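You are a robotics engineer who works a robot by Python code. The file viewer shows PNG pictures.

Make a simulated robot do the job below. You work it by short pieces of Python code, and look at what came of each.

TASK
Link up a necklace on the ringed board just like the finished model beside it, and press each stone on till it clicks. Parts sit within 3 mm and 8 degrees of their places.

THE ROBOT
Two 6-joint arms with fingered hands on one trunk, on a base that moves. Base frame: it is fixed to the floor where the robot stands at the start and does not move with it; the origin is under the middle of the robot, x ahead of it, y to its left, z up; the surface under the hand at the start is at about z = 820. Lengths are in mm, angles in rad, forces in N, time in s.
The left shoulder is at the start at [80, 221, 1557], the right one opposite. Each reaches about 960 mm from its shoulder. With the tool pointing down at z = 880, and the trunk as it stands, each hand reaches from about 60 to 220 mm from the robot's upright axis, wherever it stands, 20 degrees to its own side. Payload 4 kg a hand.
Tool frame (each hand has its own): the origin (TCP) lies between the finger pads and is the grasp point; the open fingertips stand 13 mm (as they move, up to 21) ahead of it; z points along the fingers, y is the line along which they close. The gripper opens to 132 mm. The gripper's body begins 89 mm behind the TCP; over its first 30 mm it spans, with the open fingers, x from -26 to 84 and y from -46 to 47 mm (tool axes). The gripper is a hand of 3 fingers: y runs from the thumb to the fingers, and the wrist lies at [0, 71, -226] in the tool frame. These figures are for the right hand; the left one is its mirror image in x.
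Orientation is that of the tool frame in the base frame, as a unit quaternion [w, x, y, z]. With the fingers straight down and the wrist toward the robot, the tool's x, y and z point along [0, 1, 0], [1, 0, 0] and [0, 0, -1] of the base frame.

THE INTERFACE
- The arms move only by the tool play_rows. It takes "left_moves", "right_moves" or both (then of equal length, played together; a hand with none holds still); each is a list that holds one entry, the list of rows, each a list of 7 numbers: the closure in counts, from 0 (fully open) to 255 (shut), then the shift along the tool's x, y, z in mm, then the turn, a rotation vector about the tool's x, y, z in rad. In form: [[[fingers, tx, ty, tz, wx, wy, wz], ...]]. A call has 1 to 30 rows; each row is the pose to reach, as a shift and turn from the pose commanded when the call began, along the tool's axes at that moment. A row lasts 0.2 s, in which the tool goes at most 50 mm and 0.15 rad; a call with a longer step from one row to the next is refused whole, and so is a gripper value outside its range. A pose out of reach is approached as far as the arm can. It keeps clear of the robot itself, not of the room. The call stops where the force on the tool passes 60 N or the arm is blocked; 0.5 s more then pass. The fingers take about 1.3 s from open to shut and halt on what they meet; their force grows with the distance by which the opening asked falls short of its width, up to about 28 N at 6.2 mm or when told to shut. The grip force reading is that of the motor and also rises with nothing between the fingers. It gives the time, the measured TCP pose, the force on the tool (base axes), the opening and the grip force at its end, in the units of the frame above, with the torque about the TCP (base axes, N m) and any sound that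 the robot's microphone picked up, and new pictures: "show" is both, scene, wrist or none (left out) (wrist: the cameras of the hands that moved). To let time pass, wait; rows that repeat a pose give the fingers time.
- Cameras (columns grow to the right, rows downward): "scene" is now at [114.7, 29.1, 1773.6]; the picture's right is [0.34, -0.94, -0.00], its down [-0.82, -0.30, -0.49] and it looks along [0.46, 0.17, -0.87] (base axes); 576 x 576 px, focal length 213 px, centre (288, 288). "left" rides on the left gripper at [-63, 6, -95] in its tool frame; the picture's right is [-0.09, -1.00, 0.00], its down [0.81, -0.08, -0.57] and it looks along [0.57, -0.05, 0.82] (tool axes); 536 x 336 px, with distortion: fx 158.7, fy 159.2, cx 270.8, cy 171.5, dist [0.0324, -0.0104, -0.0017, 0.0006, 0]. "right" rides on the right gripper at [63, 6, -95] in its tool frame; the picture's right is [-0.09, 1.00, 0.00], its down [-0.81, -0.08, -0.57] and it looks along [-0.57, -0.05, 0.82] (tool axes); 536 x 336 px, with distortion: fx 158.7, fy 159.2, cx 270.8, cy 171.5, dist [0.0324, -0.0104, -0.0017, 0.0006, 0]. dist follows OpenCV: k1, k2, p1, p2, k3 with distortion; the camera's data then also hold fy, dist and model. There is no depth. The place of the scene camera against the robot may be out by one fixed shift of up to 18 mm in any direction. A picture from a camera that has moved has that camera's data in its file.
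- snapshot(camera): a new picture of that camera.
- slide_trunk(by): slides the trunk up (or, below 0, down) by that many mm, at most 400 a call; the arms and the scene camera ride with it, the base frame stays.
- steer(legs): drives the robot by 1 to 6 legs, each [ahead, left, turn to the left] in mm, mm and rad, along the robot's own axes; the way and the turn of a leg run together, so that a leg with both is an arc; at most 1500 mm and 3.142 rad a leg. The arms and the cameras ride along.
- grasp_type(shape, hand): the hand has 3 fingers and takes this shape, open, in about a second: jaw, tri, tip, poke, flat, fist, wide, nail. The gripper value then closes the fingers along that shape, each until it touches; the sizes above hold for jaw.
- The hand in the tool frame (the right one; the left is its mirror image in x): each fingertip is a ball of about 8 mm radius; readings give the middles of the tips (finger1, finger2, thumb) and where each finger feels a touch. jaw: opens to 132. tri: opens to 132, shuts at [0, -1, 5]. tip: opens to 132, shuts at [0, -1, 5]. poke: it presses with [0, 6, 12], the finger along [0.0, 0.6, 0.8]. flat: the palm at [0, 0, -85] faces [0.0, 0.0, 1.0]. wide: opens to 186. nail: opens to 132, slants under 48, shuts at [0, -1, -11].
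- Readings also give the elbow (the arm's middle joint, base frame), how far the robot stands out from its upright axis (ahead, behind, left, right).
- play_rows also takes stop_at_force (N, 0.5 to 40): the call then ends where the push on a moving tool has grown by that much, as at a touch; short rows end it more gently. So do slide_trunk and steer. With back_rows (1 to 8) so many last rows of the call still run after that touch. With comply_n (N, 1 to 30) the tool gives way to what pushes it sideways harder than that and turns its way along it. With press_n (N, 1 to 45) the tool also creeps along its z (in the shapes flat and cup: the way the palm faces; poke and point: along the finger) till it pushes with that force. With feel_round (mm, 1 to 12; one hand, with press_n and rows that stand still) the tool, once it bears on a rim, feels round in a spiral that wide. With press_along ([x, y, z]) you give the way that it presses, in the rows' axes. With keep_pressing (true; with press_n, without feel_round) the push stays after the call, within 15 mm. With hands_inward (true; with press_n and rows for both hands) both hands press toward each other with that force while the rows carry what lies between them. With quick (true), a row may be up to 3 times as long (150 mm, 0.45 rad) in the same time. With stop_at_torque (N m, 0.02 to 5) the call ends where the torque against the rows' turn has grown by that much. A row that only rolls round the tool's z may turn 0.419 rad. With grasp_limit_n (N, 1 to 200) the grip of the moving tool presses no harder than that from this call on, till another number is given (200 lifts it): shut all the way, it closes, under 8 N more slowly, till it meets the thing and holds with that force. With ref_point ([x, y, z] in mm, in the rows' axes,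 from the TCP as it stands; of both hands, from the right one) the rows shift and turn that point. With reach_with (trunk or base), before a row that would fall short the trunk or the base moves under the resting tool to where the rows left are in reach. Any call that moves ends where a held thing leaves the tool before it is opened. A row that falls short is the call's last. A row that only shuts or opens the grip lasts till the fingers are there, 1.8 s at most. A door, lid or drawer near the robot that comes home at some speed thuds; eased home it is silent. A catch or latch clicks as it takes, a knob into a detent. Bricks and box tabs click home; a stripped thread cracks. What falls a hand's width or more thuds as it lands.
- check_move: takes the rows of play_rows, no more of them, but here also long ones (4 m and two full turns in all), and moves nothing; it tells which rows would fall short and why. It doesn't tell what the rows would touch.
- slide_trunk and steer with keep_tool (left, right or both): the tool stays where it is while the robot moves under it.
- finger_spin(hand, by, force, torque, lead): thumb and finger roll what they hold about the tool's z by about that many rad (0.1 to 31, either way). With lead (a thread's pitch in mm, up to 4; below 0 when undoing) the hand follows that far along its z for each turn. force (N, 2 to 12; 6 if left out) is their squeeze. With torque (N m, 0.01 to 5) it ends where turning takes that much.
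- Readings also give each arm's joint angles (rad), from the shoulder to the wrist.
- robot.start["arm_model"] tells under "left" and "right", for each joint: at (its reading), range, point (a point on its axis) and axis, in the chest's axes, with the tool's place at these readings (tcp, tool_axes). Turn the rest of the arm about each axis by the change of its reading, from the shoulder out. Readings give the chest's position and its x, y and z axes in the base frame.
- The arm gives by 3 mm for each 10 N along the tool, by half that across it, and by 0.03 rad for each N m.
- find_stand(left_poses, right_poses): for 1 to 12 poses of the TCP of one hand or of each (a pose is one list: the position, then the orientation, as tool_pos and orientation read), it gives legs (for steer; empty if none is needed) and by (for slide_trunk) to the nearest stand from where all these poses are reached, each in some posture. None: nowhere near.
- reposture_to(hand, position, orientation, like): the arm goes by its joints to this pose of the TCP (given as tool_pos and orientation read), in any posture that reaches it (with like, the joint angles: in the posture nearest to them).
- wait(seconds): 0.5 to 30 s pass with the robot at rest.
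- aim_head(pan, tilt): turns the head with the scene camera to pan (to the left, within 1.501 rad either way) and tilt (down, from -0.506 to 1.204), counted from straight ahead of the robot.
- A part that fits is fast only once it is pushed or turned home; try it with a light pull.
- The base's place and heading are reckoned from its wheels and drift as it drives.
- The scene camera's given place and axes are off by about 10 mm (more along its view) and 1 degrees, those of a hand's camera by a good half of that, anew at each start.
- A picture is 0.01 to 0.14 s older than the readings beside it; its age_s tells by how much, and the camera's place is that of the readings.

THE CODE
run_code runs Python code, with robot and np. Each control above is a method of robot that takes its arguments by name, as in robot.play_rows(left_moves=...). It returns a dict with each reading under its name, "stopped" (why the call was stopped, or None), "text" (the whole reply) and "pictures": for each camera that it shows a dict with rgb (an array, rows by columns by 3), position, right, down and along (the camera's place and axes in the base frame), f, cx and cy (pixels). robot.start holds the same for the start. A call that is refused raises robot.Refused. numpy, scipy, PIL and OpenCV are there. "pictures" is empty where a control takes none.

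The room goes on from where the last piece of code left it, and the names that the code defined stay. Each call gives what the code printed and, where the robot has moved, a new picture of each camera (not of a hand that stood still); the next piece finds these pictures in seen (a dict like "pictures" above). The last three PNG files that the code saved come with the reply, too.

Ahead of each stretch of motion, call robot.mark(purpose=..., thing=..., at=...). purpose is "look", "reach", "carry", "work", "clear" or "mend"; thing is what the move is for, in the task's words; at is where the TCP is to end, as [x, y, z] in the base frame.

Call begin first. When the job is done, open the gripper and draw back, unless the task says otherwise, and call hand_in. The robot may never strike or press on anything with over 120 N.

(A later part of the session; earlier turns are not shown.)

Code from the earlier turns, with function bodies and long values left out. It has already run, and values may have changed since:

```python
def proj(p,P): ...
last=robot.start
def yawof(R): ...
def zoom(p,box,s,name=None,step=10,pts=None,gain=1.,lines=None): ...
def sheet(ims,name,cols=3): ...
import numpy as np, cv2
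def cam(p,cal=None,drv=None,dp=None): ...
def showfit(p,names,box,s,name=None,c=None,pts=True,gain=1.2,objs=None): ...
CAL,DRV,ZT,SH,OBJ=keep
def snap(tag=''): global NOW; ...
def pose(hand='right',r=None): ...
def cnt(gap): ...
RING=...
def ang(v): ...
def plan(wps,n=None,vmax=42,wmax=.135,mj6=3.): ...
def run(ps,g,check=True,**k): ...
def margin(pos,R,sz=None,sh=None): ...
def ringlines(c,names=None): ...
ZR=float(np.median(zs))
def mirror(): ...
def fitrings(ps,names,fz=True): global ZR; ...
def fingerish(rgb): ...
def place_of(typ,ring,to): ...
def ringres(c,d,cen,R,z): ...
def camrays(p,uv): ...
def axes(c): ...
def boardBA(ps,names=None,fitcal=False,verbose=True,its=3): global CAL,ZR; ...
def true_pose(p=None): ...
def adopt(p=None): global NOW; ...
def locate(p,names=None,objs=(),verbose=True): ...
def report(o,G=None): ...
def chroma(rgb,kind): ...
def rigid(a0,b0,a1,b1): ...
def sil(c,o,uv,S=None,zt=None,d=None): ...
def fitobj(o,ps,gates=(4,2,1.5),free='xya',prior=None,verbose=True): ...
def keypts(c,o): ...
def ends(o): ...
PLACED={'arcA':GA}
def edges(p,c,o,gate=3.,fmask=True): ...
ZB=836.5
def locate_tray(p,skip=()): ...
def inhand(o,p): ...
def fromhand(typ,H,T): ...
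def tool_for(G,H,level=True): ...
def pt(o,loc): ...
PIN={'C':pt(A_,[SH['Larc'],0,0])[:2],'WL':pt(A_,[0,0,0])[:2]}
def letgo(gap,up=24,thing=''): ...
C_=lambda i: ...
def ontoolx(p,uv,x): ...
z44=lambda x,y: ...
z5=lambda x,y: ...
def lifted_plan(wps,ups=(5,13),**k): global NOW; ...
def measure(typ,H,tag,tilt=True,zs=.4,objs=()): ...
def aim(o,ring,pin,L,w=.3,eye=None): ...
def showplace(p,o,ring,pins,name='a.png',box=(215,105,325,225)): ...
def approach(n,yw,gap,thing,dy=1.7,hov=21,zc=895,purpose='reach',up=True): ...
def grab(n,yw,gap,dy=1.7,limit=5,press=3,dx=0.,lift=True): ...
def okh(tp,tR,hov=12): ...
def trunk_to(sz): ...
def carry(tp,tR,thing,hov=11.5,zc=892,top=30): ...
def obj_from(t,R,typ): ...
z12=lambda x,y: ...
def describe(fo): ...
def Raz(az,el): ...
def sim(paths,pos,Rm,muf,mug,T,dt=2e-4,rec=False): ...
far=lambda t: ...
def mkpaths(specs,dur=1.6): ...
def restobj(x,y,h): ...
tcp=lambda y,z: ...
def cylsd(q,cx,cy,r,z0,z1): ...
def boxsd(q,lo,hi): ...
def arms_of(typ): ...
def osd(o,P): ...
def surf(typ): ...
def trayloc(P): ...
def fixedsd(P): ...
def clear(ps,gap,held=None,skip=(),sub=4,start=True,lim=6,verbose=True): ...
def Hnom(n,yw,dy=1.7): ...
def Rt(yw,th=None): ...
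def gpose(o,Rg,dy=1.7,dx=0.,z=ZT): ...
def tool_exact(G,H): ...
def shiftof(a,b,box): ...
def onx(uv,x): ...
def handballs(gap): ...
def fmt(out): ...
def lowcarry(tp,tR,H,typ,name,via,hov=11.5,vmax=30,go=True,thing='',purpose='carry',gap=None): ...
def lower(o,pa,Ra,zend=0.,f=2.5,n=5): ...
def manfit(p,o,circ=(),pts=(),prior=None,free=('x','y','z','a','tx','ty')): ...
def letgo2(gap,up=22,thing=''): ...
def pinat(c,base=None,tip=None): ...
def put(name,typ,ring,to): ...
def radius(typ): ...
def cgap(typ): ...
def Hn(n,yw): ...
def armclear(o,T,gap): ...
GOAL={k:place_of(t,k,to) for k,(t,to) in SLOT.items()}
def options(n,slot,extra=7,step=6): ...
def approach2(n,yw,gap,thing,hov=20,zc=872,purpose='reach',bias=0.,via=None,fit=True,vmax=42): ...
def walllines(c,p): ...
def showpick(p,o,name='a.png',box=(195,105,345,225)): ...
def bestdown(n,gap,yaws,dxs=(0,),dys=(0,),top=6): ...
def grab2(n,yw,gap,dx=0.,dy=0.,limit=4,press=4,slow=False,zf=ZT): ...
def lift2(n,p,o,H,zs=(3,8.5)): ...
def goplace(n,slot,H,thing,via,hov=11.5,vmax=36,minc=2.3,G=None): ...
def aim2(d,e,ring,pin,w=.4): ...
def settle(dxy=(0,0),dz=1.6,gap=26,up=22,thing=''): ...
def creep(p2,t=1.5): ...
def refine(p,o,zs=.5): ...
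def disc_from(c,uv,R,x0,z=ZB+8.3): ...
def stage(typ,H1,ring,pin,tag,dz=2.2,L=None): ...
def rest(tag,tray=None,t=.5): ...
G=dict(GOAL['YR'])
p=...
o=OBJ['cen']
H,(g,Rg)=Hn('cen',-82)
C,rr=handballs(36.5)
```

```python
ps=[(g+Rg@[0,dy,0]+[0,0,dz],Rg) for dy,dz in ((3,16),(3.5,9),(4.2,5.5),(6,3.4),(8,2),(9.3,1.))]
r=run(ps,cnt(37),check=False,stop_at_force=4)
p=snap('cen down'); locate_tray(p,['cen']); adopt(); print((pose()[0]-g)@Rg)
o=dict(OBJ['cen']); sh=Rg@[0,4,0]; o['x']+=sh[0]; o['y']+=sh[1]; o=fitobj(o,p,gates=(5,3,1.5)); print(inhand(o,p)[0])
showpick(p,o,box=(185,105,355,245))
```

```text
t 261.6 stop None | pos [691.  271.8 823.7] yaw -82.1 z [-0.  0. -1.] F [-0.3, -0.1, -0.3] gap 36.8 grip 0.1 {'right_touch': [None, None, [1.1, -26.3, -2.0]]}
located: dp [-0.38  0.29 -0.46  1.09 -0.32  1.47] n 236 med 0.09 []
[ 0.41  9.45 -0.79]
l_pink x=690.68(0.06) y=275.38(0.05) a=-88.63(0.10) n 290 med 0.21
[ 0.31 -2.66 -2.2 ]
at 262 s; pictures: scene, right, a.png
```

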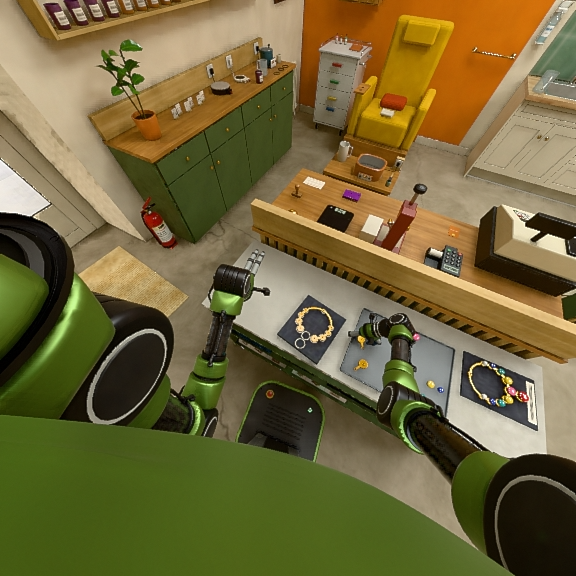

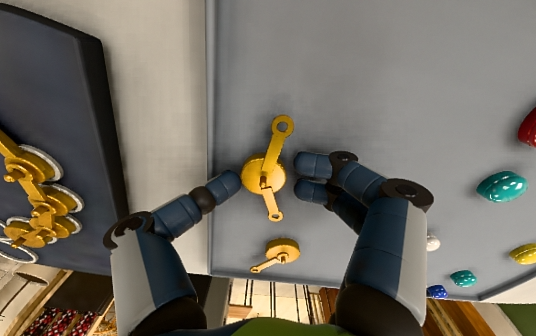

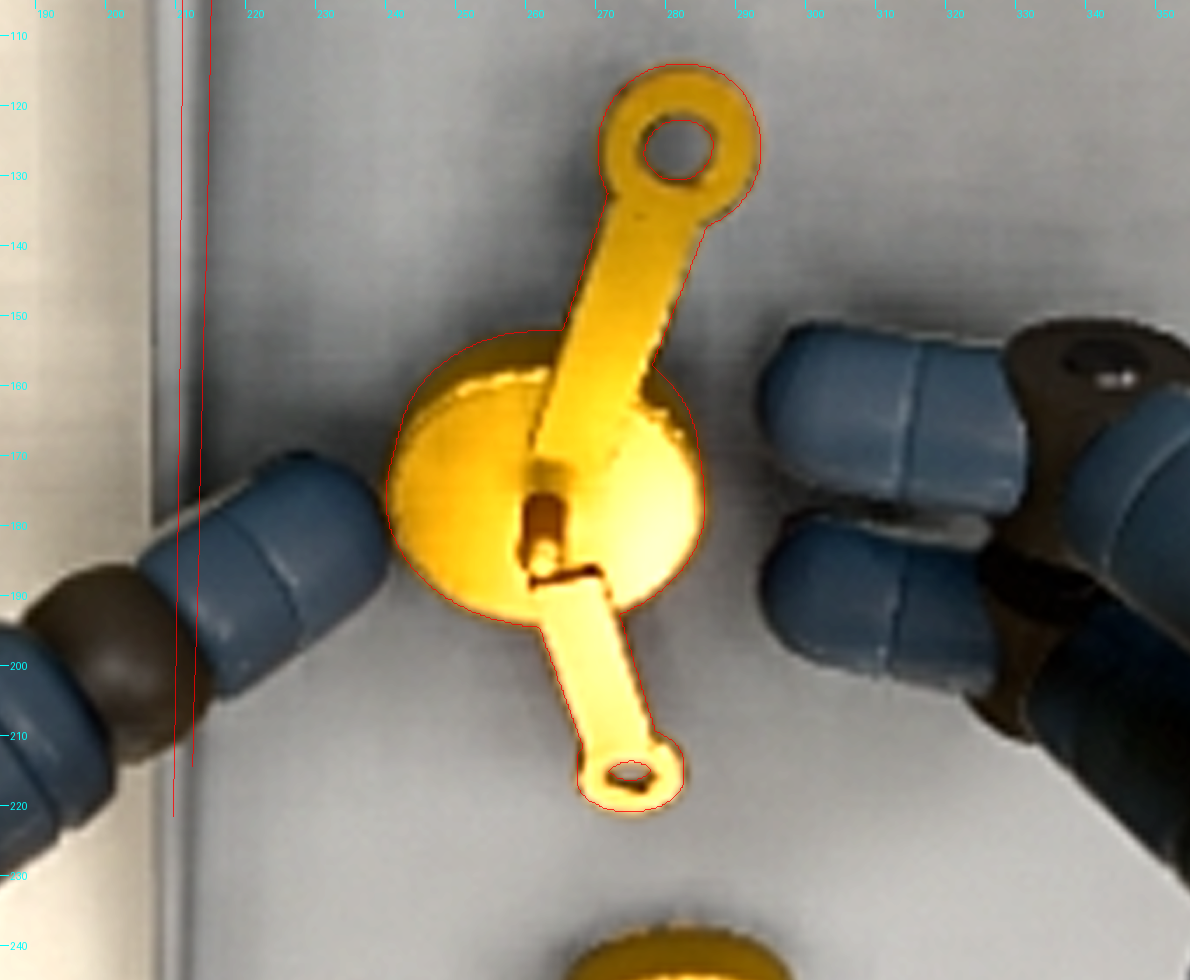

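```python
def shut2(n,gap,limit=4,press=4,pre=1,move=(0,0,0)):
    r=run([pose()]*(pre+3),[cnt(gap)]*pre+[255]*3,check=False,press_n=press,grasp_limit_n=limit)
    if r['right_grasp_force']<.7*limit: r=run([pose()]*2,255,check=False,press_n=press)
    p=snap(n+' shut'); print(r['right_fingertips'])
    locate_tray(p,[n]); adopt(); print(pose()[0]); o=dict(OBJ[n]); T=pose(); q=T[0]+T[1]@[0,cgap(o['typ'])[1],0]; o['x'],o['y']=q[:2]
    o=fitobj(o,p,free='xya' if o['typ'][0]!='s' else 'xy'); H=inhand(o,p); print('in hand',H[0],'arm %.1f'%ang(H[1][:2,0])); OBJ[n]=o
    return p,o,H
OBJ['cen']=o
p,o,H=shut2('cen',37,limit=4.5)
if last['right_grasp_force']>2.5:
    p2=lift2('cen',p,o,H); creep(p2); box=(220,105,320,230)
    sheet([showfit(p,[o],box,6,pts=False,gain=1.3),showfit(p2,[fromhand(o['typ'],H,pose())],box,6,pts=False,gain=1.3)],'a.png')
```

```text
t 263.3 stop None | pos [689.7 273.1 823.5] yaw -82.1 z [-0.  0. -1.] F [-0.1, 1.0, 3.9] gap 26.7 grip 4.5 {'right_touch': [[7.9, 15.7, -8.5], [-7.4, 15.3, -7.5], [-0.5, -17.5, -7.3]]}
[[11.6, 20.9, -11.2], [-11.6, 19.8, -11.3], [-0.2, -22.0, -13.5]]
located: dp [ 0.45 -0.19 -0.91  1.18 -0.36  0.33] n 230 med 0.10 []
[690.57 273.14 822.29]
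l_pink x=691.06(0.06) y=272.05(0.05) a=-88.16(0.10) n 271 med 0.23
in hand [ 0.34  1.13 -3.22] arm 96.1
t 264.3 stop None | pos [689.6 273.3 831. ] yaw -82.1 z [-0.  0. -1.] F [0.7, -0.1, 0.7] gap 26.5 grip 4.6 {'right_touch': [[7.6, 15.2, -9.0], [-6.8, 14.6, -7.2], [1.4, -14.6, -9.6]]}
located: dp [ 0.3  -0.51 -1.07  1.74  0.3   0.62] n 244 med 0.08 []
shift in hand (px) [ 0.16 -0.25]
creep px [-0. -0.]
at 264 s; pictures: scene, right, a.png
```

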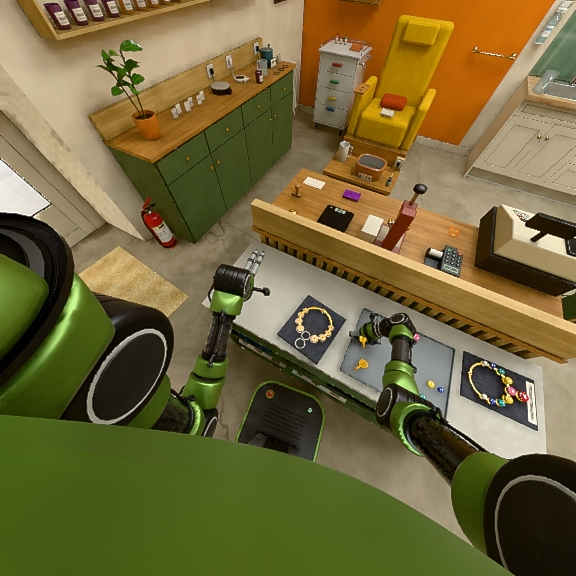

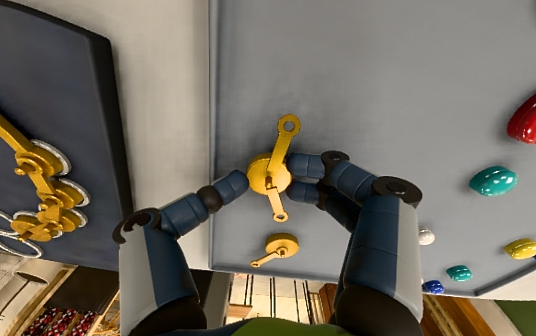

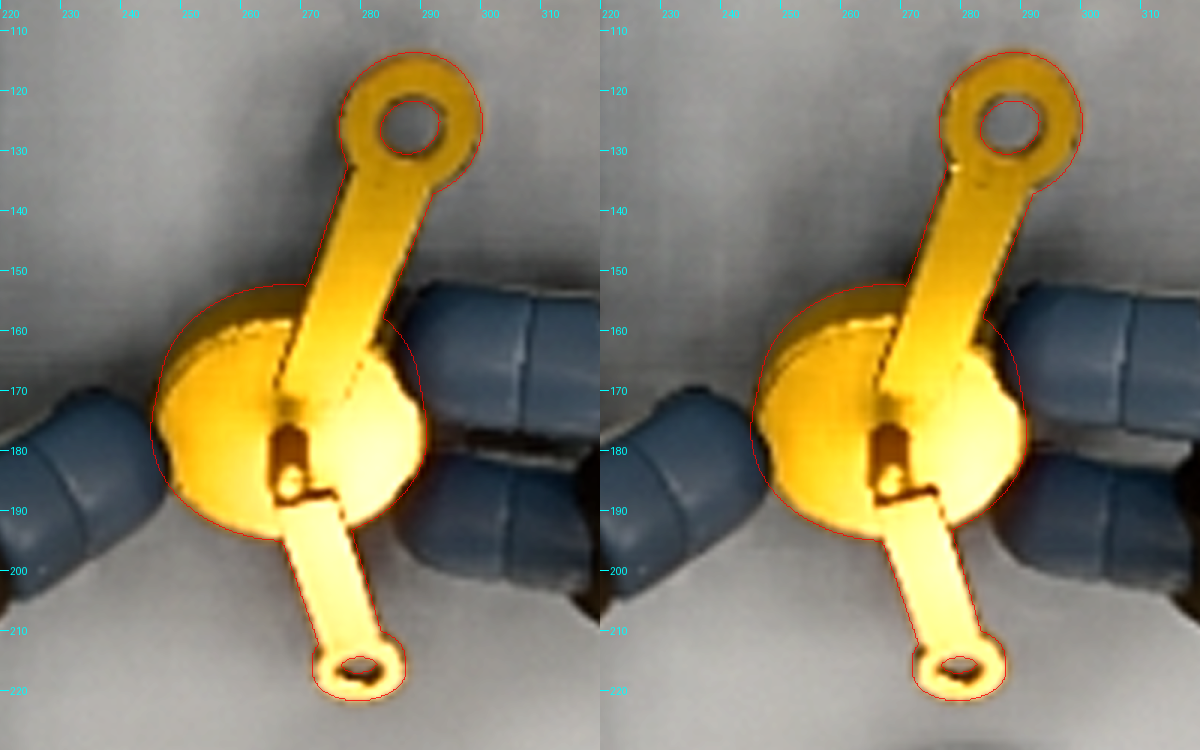

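```python
GOAL['P']['a']=np.radians(ang(PIN['YL']-PIN['YR'])-90); H=(H[0]+[0,.15,.25],H[1])
p,o=goplace('cen','P',H,'centre link',[((686,285,847),None),((640,400,860),None),((-3,-16,26),'e'),((0,0,18),'e')],vmax=30)
o1=refine(p,o)
showplace(p,o1,'P',['YL','YR'],box=(215,100,325,235))
```

```text
12 rows {'held-L4': (2.9, 12.0), 'held-L5': (2.9, 12.0)} to [622.54 519.37 833.53] -12.775556830836873
ik err max 0.0 qmin [-0.54  0.13  0.    0.84  0.44 -1.82  0.69] qmax [ 0.13  0.34  0.    1.18  0.65 -1.54  1.09] end [-0.54  0.34  0.    0.84  0.46 -1.72  0.69]
t 267.2 stop None | pos [621.6 520.  845. ] yaw -13.1 z [ 0.  0. -1.] F [-0.5, -0.2, -0.8] gap 26.7 grip 4.9 {'right_touch': [[8.1, 16.3, -9.6], [-6.8, 14.8, -7.8], [1.0, -14.5, -9.8]]}
located: dp [-0.11  0.66  0.15 -0.29 -0.22  0.28] n 23 med 0.14 ['R']
  origin [623.3  520.47 847.77] end [660.8  507.4  847.86] dir -19.2 roll 0.0 pitch 0.1
l_pink x=623.29(0.11) y=520.75(0.21) a=-18.90(0.22) z=847.65(0.28) e=0.20(0.11) n 158 med 0.19
  origin [623.29 520.75 847.65] end [660.86 507.88 847.74] dir -18.9 roll 0.0 pitch 0.1
at 267 s; pictures: scene, right, a.png
```

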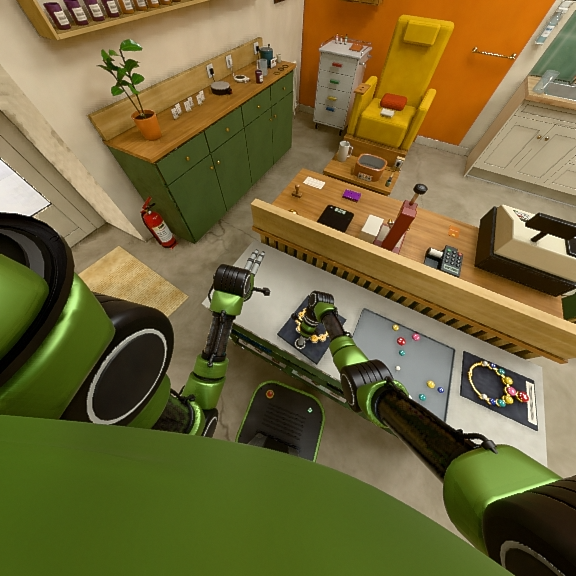

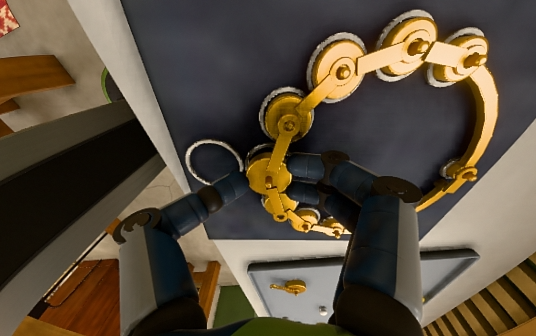

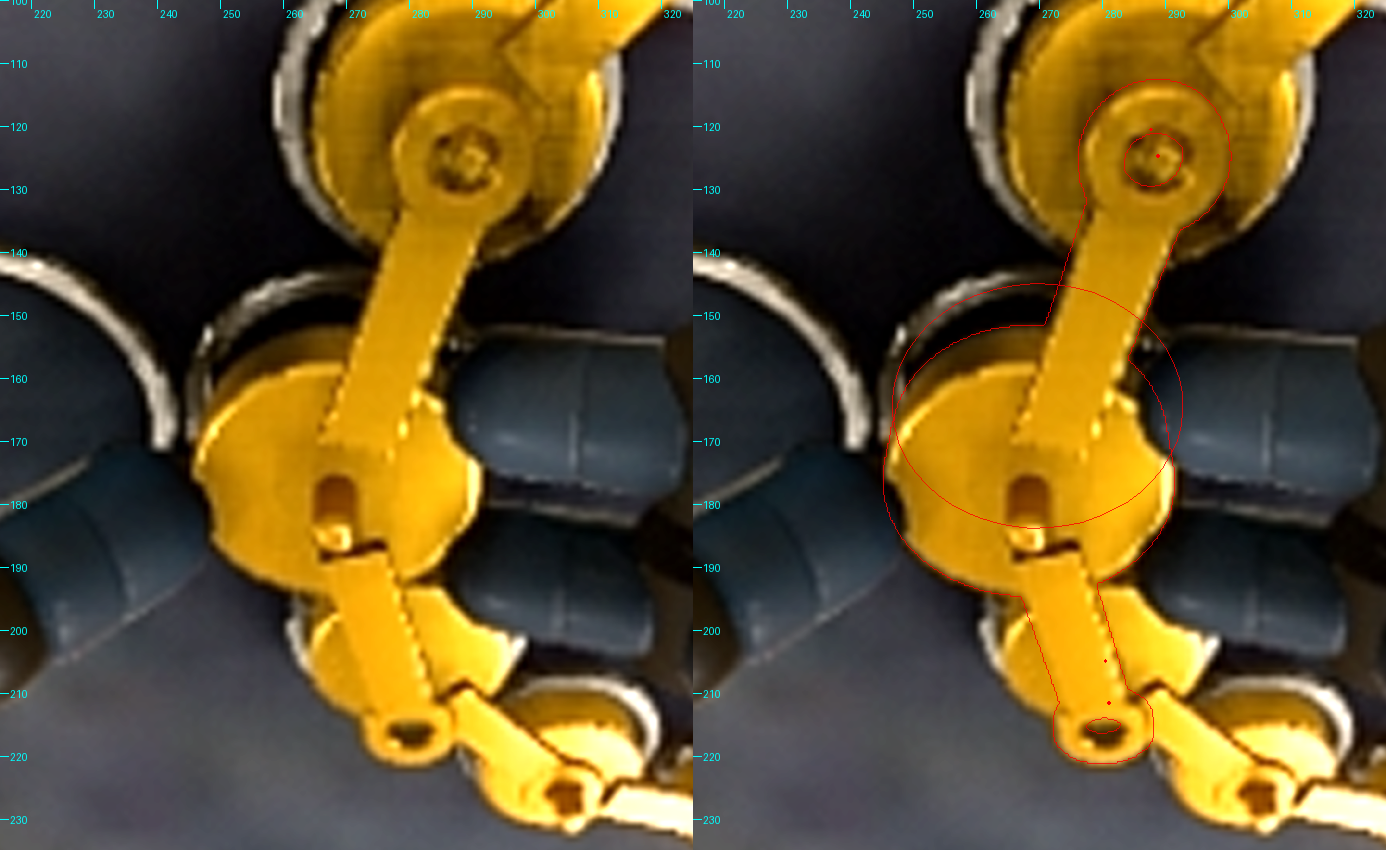

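```python
ap=SH['apink']; Lp=SH['Lpink']; eL=pt(o1,[Lp*np.cos(ap),Lp*np.sin(ap),9.7]); eR=pt(o1,[Lp*np.cos(ap),-Lp*np.sin(ap),9.7])
print(eL[:2]-PIN['YL'],eR[:2]-PIN['YR'],pt(o1,[0,0,0])[:2]-RING['P'])
Q,t=rigid(eR,eL,PIN['YR'],PIN['YL']); p0,R0=pose(); pa,Ra=Q@p0+t-[.1,0,0],Q@R0; print(pa-p0); H1=inhand(o1,p)
r=lower(o1,pa,Ra)
p=snap('cen down'); locate(p); adopt(); o=fromhand('l_pink',H1,pose()); report(o); print(RING['P'])
showplace(p,GOAL['P'],'P',['YL','YR'],box=(215,100,325,235))
```

```text
[-0.55  1.55] [-0.61  1.41] [-0.57  1.33]
[ 0.48 -1.48  0.  ]
t 268.8 stop stopped in row 5 (right hand): the force on the tool changed by as much as was asked; the commanded pose now lies on the row's line, as far along as the tool got | pos [623.8 519.7 837.4] yaw -13.1 z [ 0.  0. -1.] F [0.9, -0.9, 0.4] gap 26.1 grip 4.8 {'right_touch': [[8.3, 14.6, -7.6], [-6.6, 14.7, -6.6], [1.0, -16.8, -8.1]]}
  >> ["stopped in row 5 (right hand): the force on the tool changed by as much as was asked; the commanded pose now lies on the row's line, as far along as the tool got"]
located: dp [-0.43 -0.19  0.37  0.19 -0.4   0.06] n 21 med 0.10 ['R']
  origin [625.28 519.71 839.86] end [662.85 506.85 839.92] dir -18.9 roll 0.0 pitch 0.1
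[623.87 519.42]
at 269 s; pictures: scene, right, a.png
```

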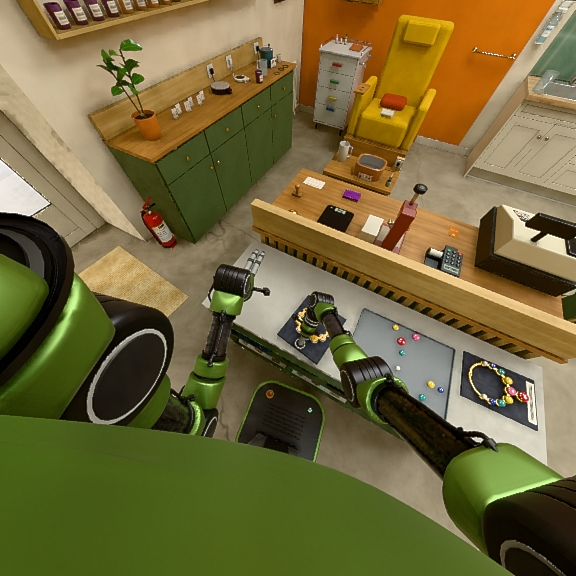

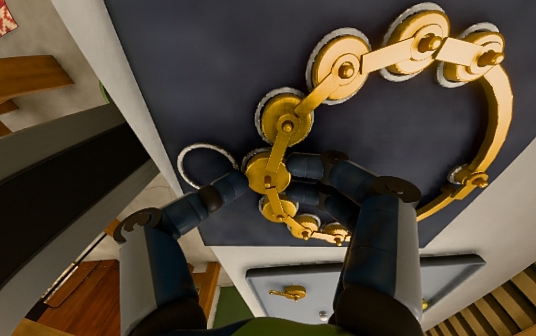

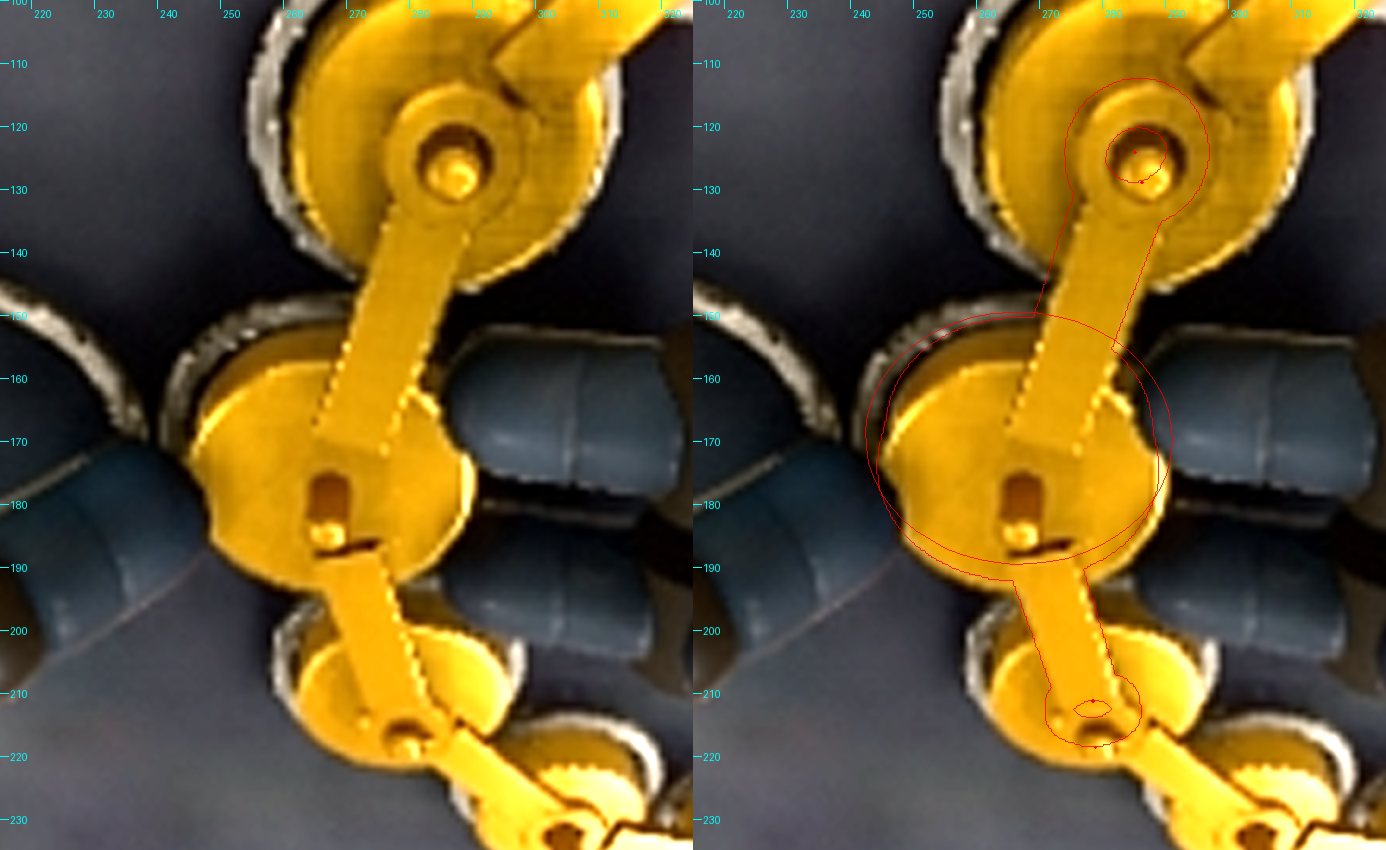

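```python
r=settle((-1.,0),dz=2.2,gap=36,thing='centre link')
p=snap('cen released'); locate(p); adopt()
G=dict(GOAL['P']); G['e']=.2
o=fitobj(G,p,gates=(2,1.3)); report(o)
showplace(p,G,'P',['YL','YR'],box=(215,90,325,220))
```

```text
t 270.4 stop stopped in row 2 (right hand): the force on the tool changed by as much as was asked; the commanded pose now lies on the row's line, as far along as the tool got | pos [622.8 518.5 837.5] yaw -13.1 z [-0.  0. -1.] F [1.1, -0.3, 1.1] gap 26.0 grip 4.6 {'right_touch': [[7.8, 16.3, -8.1], [-7.5, 14.9, -6.2], [0.9, -16.3, -6.8]]}
  >> ["stopped in row 2 (right hand): the force on the tool changed by as much as was asked; the commanded pose now lies on the row's line, as far along as the tool got"]
t 272.3 stop None | pos [622.5 519.3 860.1] yaw -13.1 z [ 0.  0. -1.] F [0.1, -0.4, 0.6] gap 36.6 grip 0.1 {}
located: dp [ 0.69  0.09 -0.58 -0.25  0.76 -0.18] n 34 med 0.08 ['R']
l_pink x=624.17(0.10) y=519.44(0.16) a=-18.92(0.42) n 116 med 0.25
  origin [624.17 519.44 836.5 ] end [661.73 506.56 836.5 ] dir -18.9 roll 0.0 pitch -0.0
at 272 s; pictures: scene, right, a.png
```

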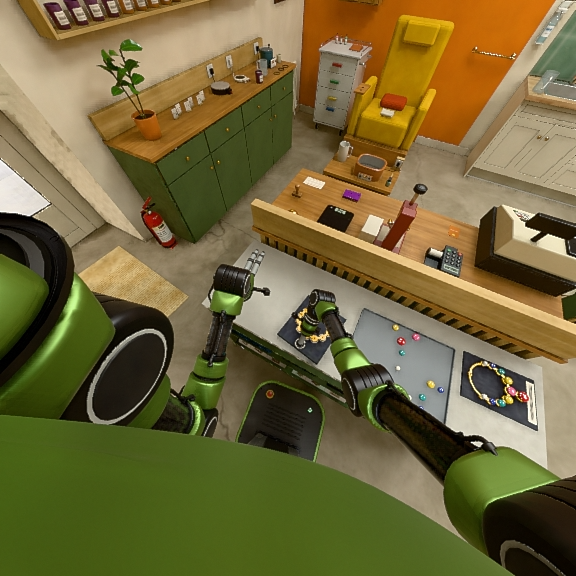

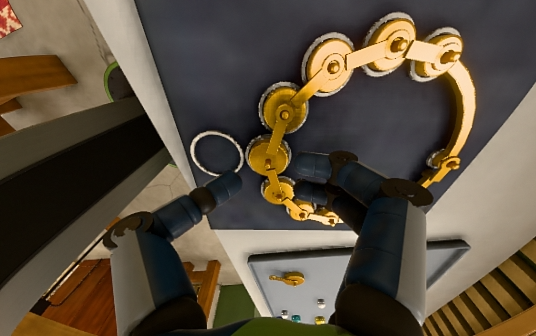

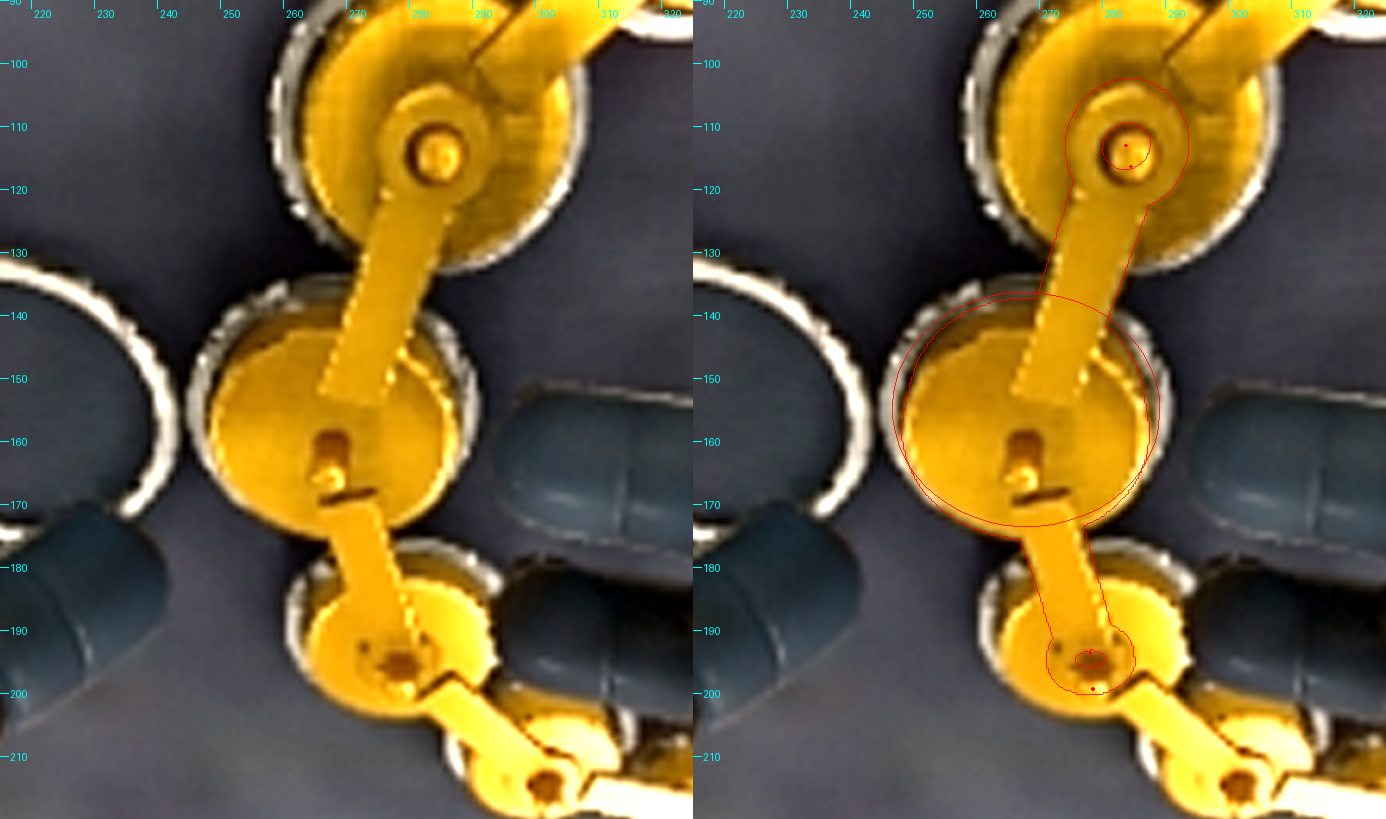

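```python
o2=fitobj(o,p,gates=(2,1.3),free='xyazuv',prior=dict(z=(ZB,2.),u=(0,.1),v=(0,.1))); report(o2)
c=cam(p,dp=p['dp']); box=(238,128,298,184)
cir=lambda xy,r_,z:proj(c,[np.r_[xy+r_*np.array([np.cos(a),np.sin(a)]),z] for a in np.linspace(0,6.3,60)])
xy=np.array([o['x'],o['y']])
sheet([zoom(p,box,12,gain=1.5),zoom(p,box,12,gain=1.5,lines=[cir(xy,16.2,ZB+8.3),cir(xy,2.2,ZB+8.3),cir(xy,2.2,ZB+15.3),cir(RING['P'],17.1,ZR),cir(RING['P'],19.6,ZR)])],'a.png')
```

```text
l_pink x=624.93(0.17) y=520.73(0.37) a=-19.27(0.45) z=838.90(0.57) tx=-0.95(1.60) ty=-3.77(1.41) n 123 med 0.15
  origin [624.93 520.73 838.9 ] end [662.33 507.65 841.59] dir -19.3 roll 0.3 pitch 3.9
at 272 s; pictures: a.png
```

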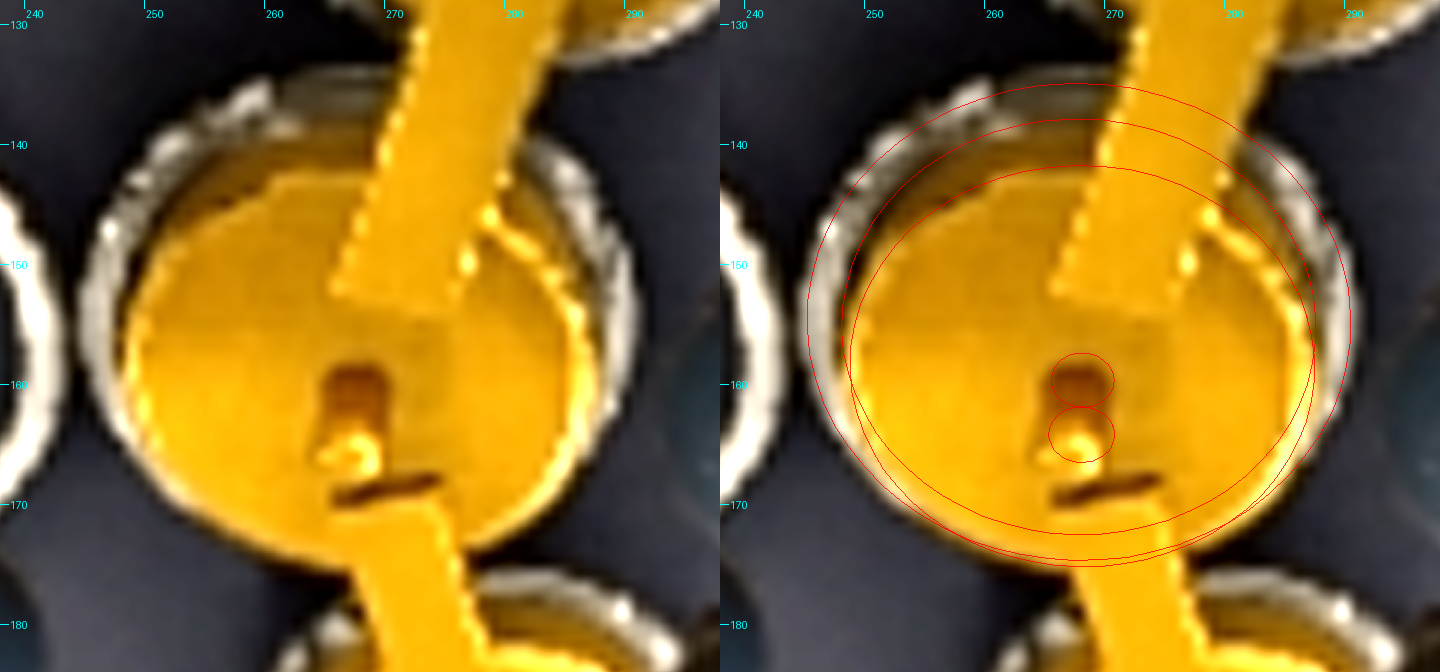

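```python
p0,R0=pose(); ctr=np.array([624.7,519.6]); print(last['right_fingertips'])
fy=(last['right_fingertips'][0][1]+last['right_fingertips'][1][1])/2; fy=36.6/2+8.0; touch=fy-21.1
q=lambda dy,z:(np.r_[ctr,z]+R0@[0,dy,0],R0)
robot.mark(purpose='mend',thing='centre link',at=list(q(-touch-1.5,837.3)[0]))
r=run([q(-touch+3,852),q(-touch+2.7,843),q(-touch+2.3,838),q(-touch+.3,837.2),q(-touch-1.9,837.)],cnt(36),check=False,stop_at_force=2.5)
p=snap('cen nudged'); locate(p); adopt(); print((pose()[0]-np.r_[ctr,0])@R0,touch)
showplace(p,G,'P',['YL','YR'],box=(215,100,325,235))
```

```text
[[12.0, 26.4, -9.9], [-11.9, 25.8, -11.1], [0.0, -26.3, -12.0]]
t 274.7 stop None | pos [616.4 520.  838.4] yaw -13.1 z [ 0.  0. -1.] F [0.1, 0.2, 0.6] gap 36.5 grip 0.1 {}
located: dp [ 0.53  0.28 -0.36 -0.24  0.41 -0.07] n 24 med 0.12 ['R']
[   1.59   -7.65 -837.55] 5.199999999999999
at 275 s; pictures: scene, right, a.png
```

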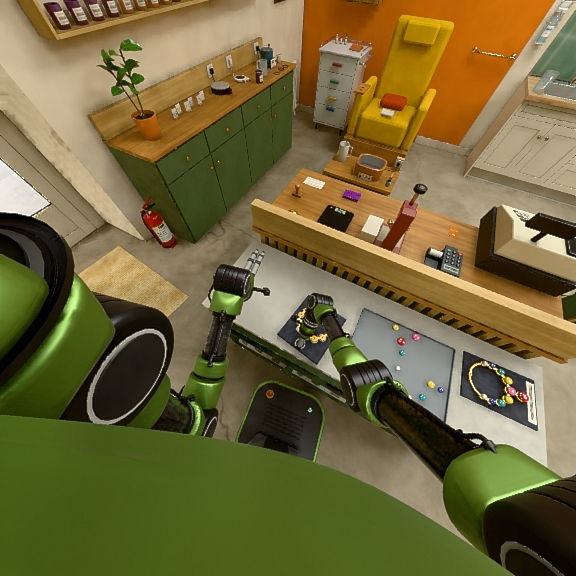

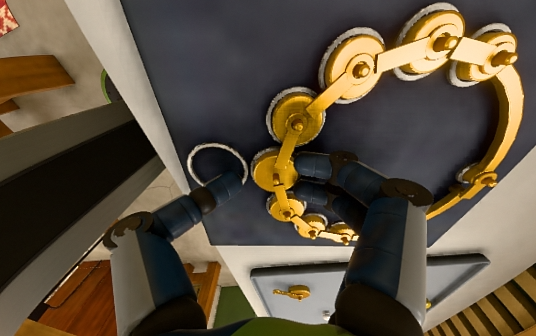

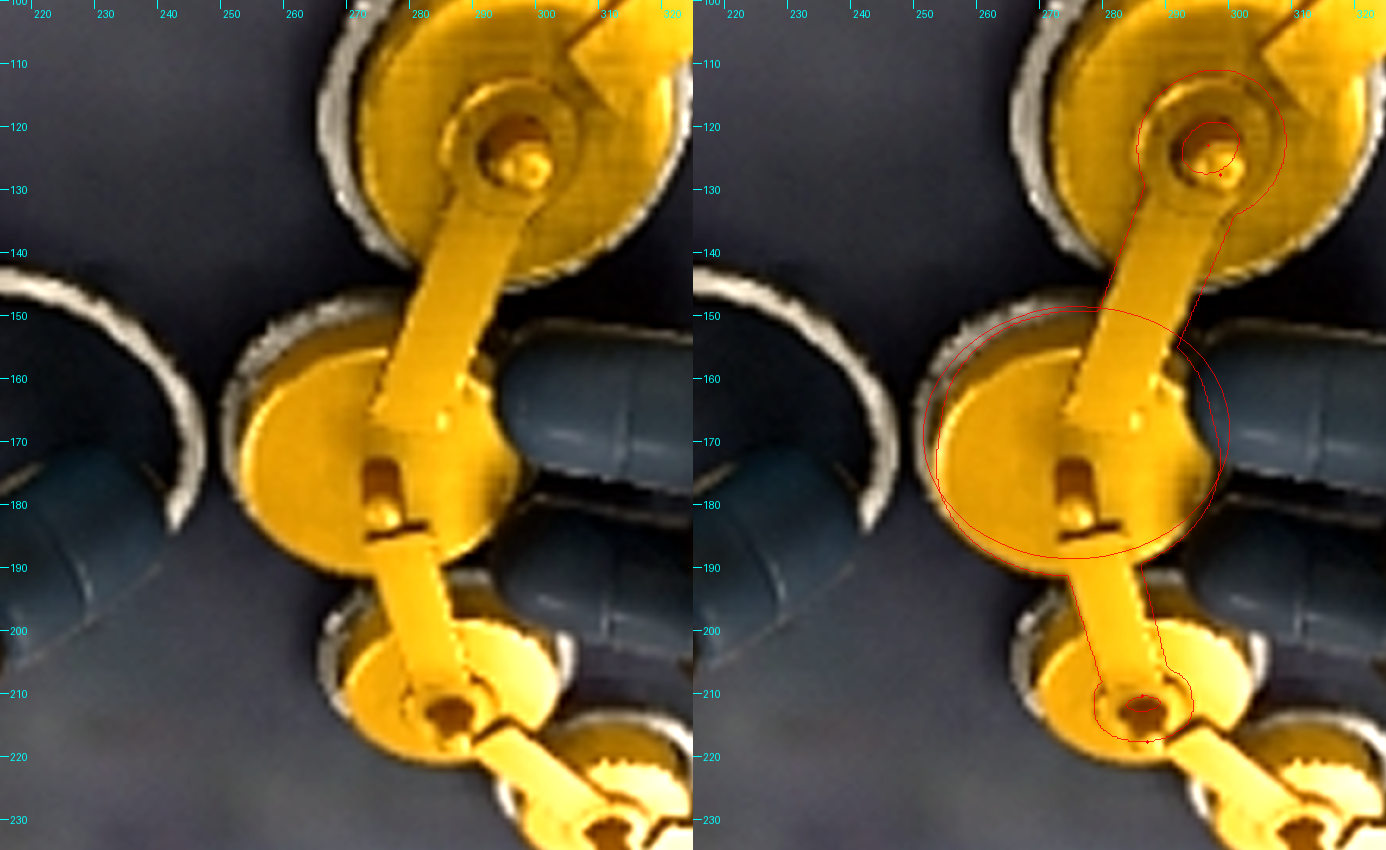

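```python
o=fitobj(G,p,gates=(2,1.3)); PIN['P']=np.array([o['x'],o['y']]); PLACED['cen']=dict(o,z=ZB)
print(fitobj(PLACED['L4'],p,gates=(1.5,1.2),free='xy'))
p0,R0=pose(); H,(g,Rg)=Hn('pend',40)
ps=plan([(p0+R0@[0,2.5,0]+[0,0,5],-13),(p0+R0@[0,4,0]+[0,0,22],-13),((606,440,868),None),((590,310,868),None),(g+[0,5,31],39),(g+[0,0,26],40),(g+[0,0,20],40)],mj6=2.,wmax=.143,vmax=36)
out=clear(ps,38,verbose=False); print(len(ps),fmt(out)); print(np.array([a for a,b in ps[:4]]))
```

```text
l_pink x=623.30(0.07) y=519.54(0.09) a=-18.57(0.26) n 139 med 0.17
l_yellow x=645.96(0.09) y=552.19(0.09) n 149 med 0.22
{'typ': 'l_yellow', 'x': 645.9575730694094, 'y': 552.1896749212015, 'a': np.float64(0.4697825013586821), 'z': 836.5, 'e': 0.2}
lean up to 8, at the end 0
10 {'hand-board': (4.0, 0.0), 'hand-rings': (2.1, 0.0), 'hand-L4': (3.6, 0.0), 'hand-cen': (0.7, 0.0)}
[[621.04 520.27 856.47]
 [615.02 489.43 866.02]
 [608.4  454.43 867.81]
 [602.97 419.38 868.  ]]
at 275 s; pictures: none, as the robot has not moved
```

```python
ps=[(p0+R0@[0,2,0]+[0,0,5],R0)]+ps
robot.mark(purpose='reach',thing='pendant',at=list(g))
r=run(ps,cnt(41))
p=snap('pend hover'); locate_tray(p,['pend']); adopt(); print(pose()[0],r['right_fingertips'])
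old=OBJ['pend']; OBJ['pend']=fitobj(old,p); print(old)
showpick(p,OBJ['pend'],box=(185,80,355,225))
```

```text
ik err max 0.0 qmin [-0.54 -0.06  0.    0.84 -0.41 -1.95 -0.64] qmax [-0.08  0.33  0.    1.44  0.46 -1.71  0.71] end [-0.08 -0.01  0.    1.3  -0.41 -1.85 -0.64]
t 277.8 stop None | pos [585.5 247.7 842.5] yaw 40.2 z [ 0.  0. -1.] F [0.7, -0.8, -0.1] gap 41.0 grip 0.0 {}
located: dp [-0.18  0.06 -0.28 -0.59 -0.24  0.11] n 125 med 0.14 []
[584.96 249.06 842.48] [[11.6, 27.9, -11.1], [-12.1, 29.3, -10.8], [0.5, -28.8, -11.8]]
l_red x=586.90(0.10) y=250.59(0.12) a=137.38(0.21) n 239 med 0.28
{'typ': 'l_red', 'x': np.float64(586.3297831784655), 'y': np.float64(250.8147003666376), 'a': np.float64(2.3933660261012824), 'z': 'T'}
at 278 s; pictures: scene, right, a.png
```

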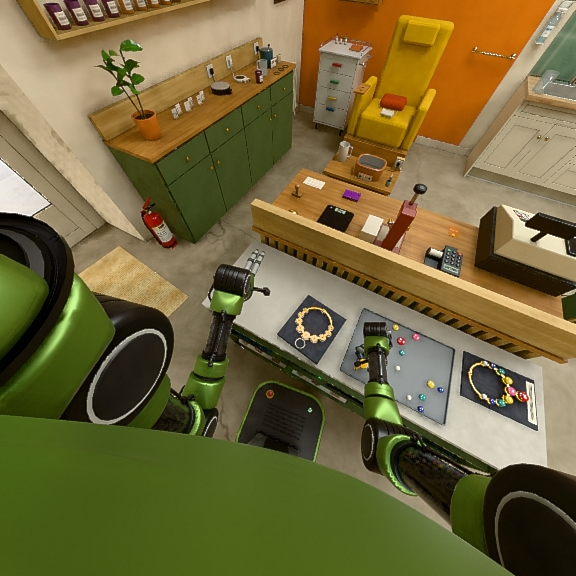

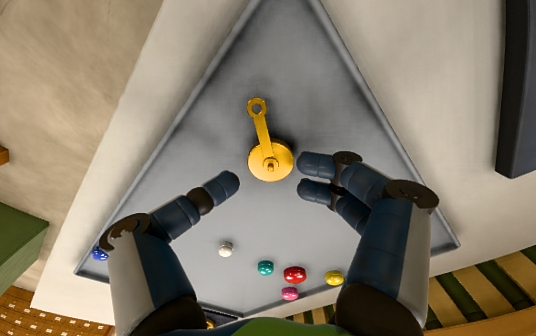

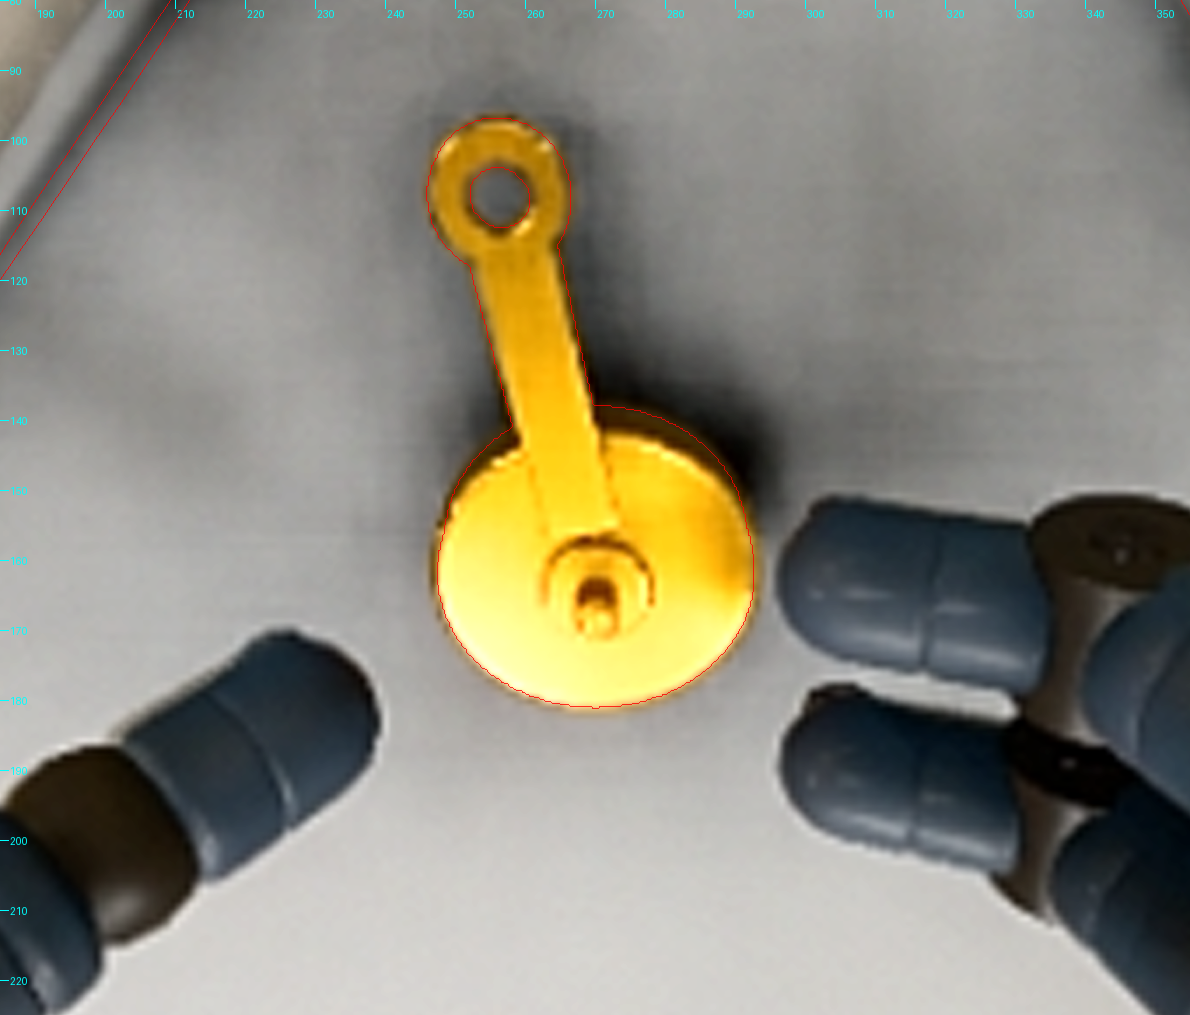

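```python
p,o,H=grab2('pend',42,41,limit=4.5)
if H is not None and last['right_grasp_force']>2.5:
    p2=lift2('pend',p,o,H); creep(p2); box=(220,100,320,215)
    sheet([showfit(p,[o],box,6,pts=False,gain=1.2),showfit(p2,[fromhand(o['typ'],H,pose())],box,6,pts=False,gain=1.2)],'a.png')
```

```text
t 279.0 stop None | pos [586.  250.4 823.2] yaw 42.2 z [ 0.  0. -1.] F [0.1, -0.3, -0.4] gap 41.0 grip 0.1 {}
t 280.4 stop None | pos [587.  251.  822.9] yaw 42.0 z [-0. -0. -1.] F [-0.3, 0.0, 0.7] gap 32.4 grip 4.4 {'right_touch': [[10.8, 16.7, -10.6], [-8.5, 16.9, -11.2], [-1.6, -20.4, -8.4]]}
[[12.1, 23.3, -10.7], [-12.8, 22.7, -11.1], [-0.6, -24.7, -12.4]]
located: dp [-0.28 -0.04  0.8   1.85 -0.28  0.23] n 144 med 0.14 []
[585.67 250.95 823.  ]
l_red x=585.53(0.09) y=249.75(0.09) a=136.54(0.18) n 233 med 0.31
in hand [-0.79 -0.92 -2.5 ] arm -4.5
t 281.7 stop stopped in row 2 (right hand): the held thing left the tool; the commanded pose is now the measured one | pos [587.8 249.4 830.6] yaw 42.0 z [-0.  0. -1.] F [0.4, 0.7, 1.1] gap 18.5 grip 0.1 {'right_touch': [[11.2, 15.7, -3.3], [-10.8, 16.1, -2.8], None]}
  >> ['stopped in row 2 (right hand): the held thing left the tool; the commanded pose is now the measured one']
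located: dp [-0.38  0.18  0.63  1.47 -0.44  0.23] n 144 med 0.11 []
shift in hand (px) [-0.57 10.32]
creep px [-11.71   0.88]
at 282 s; pictures: scene, right, a.png
```

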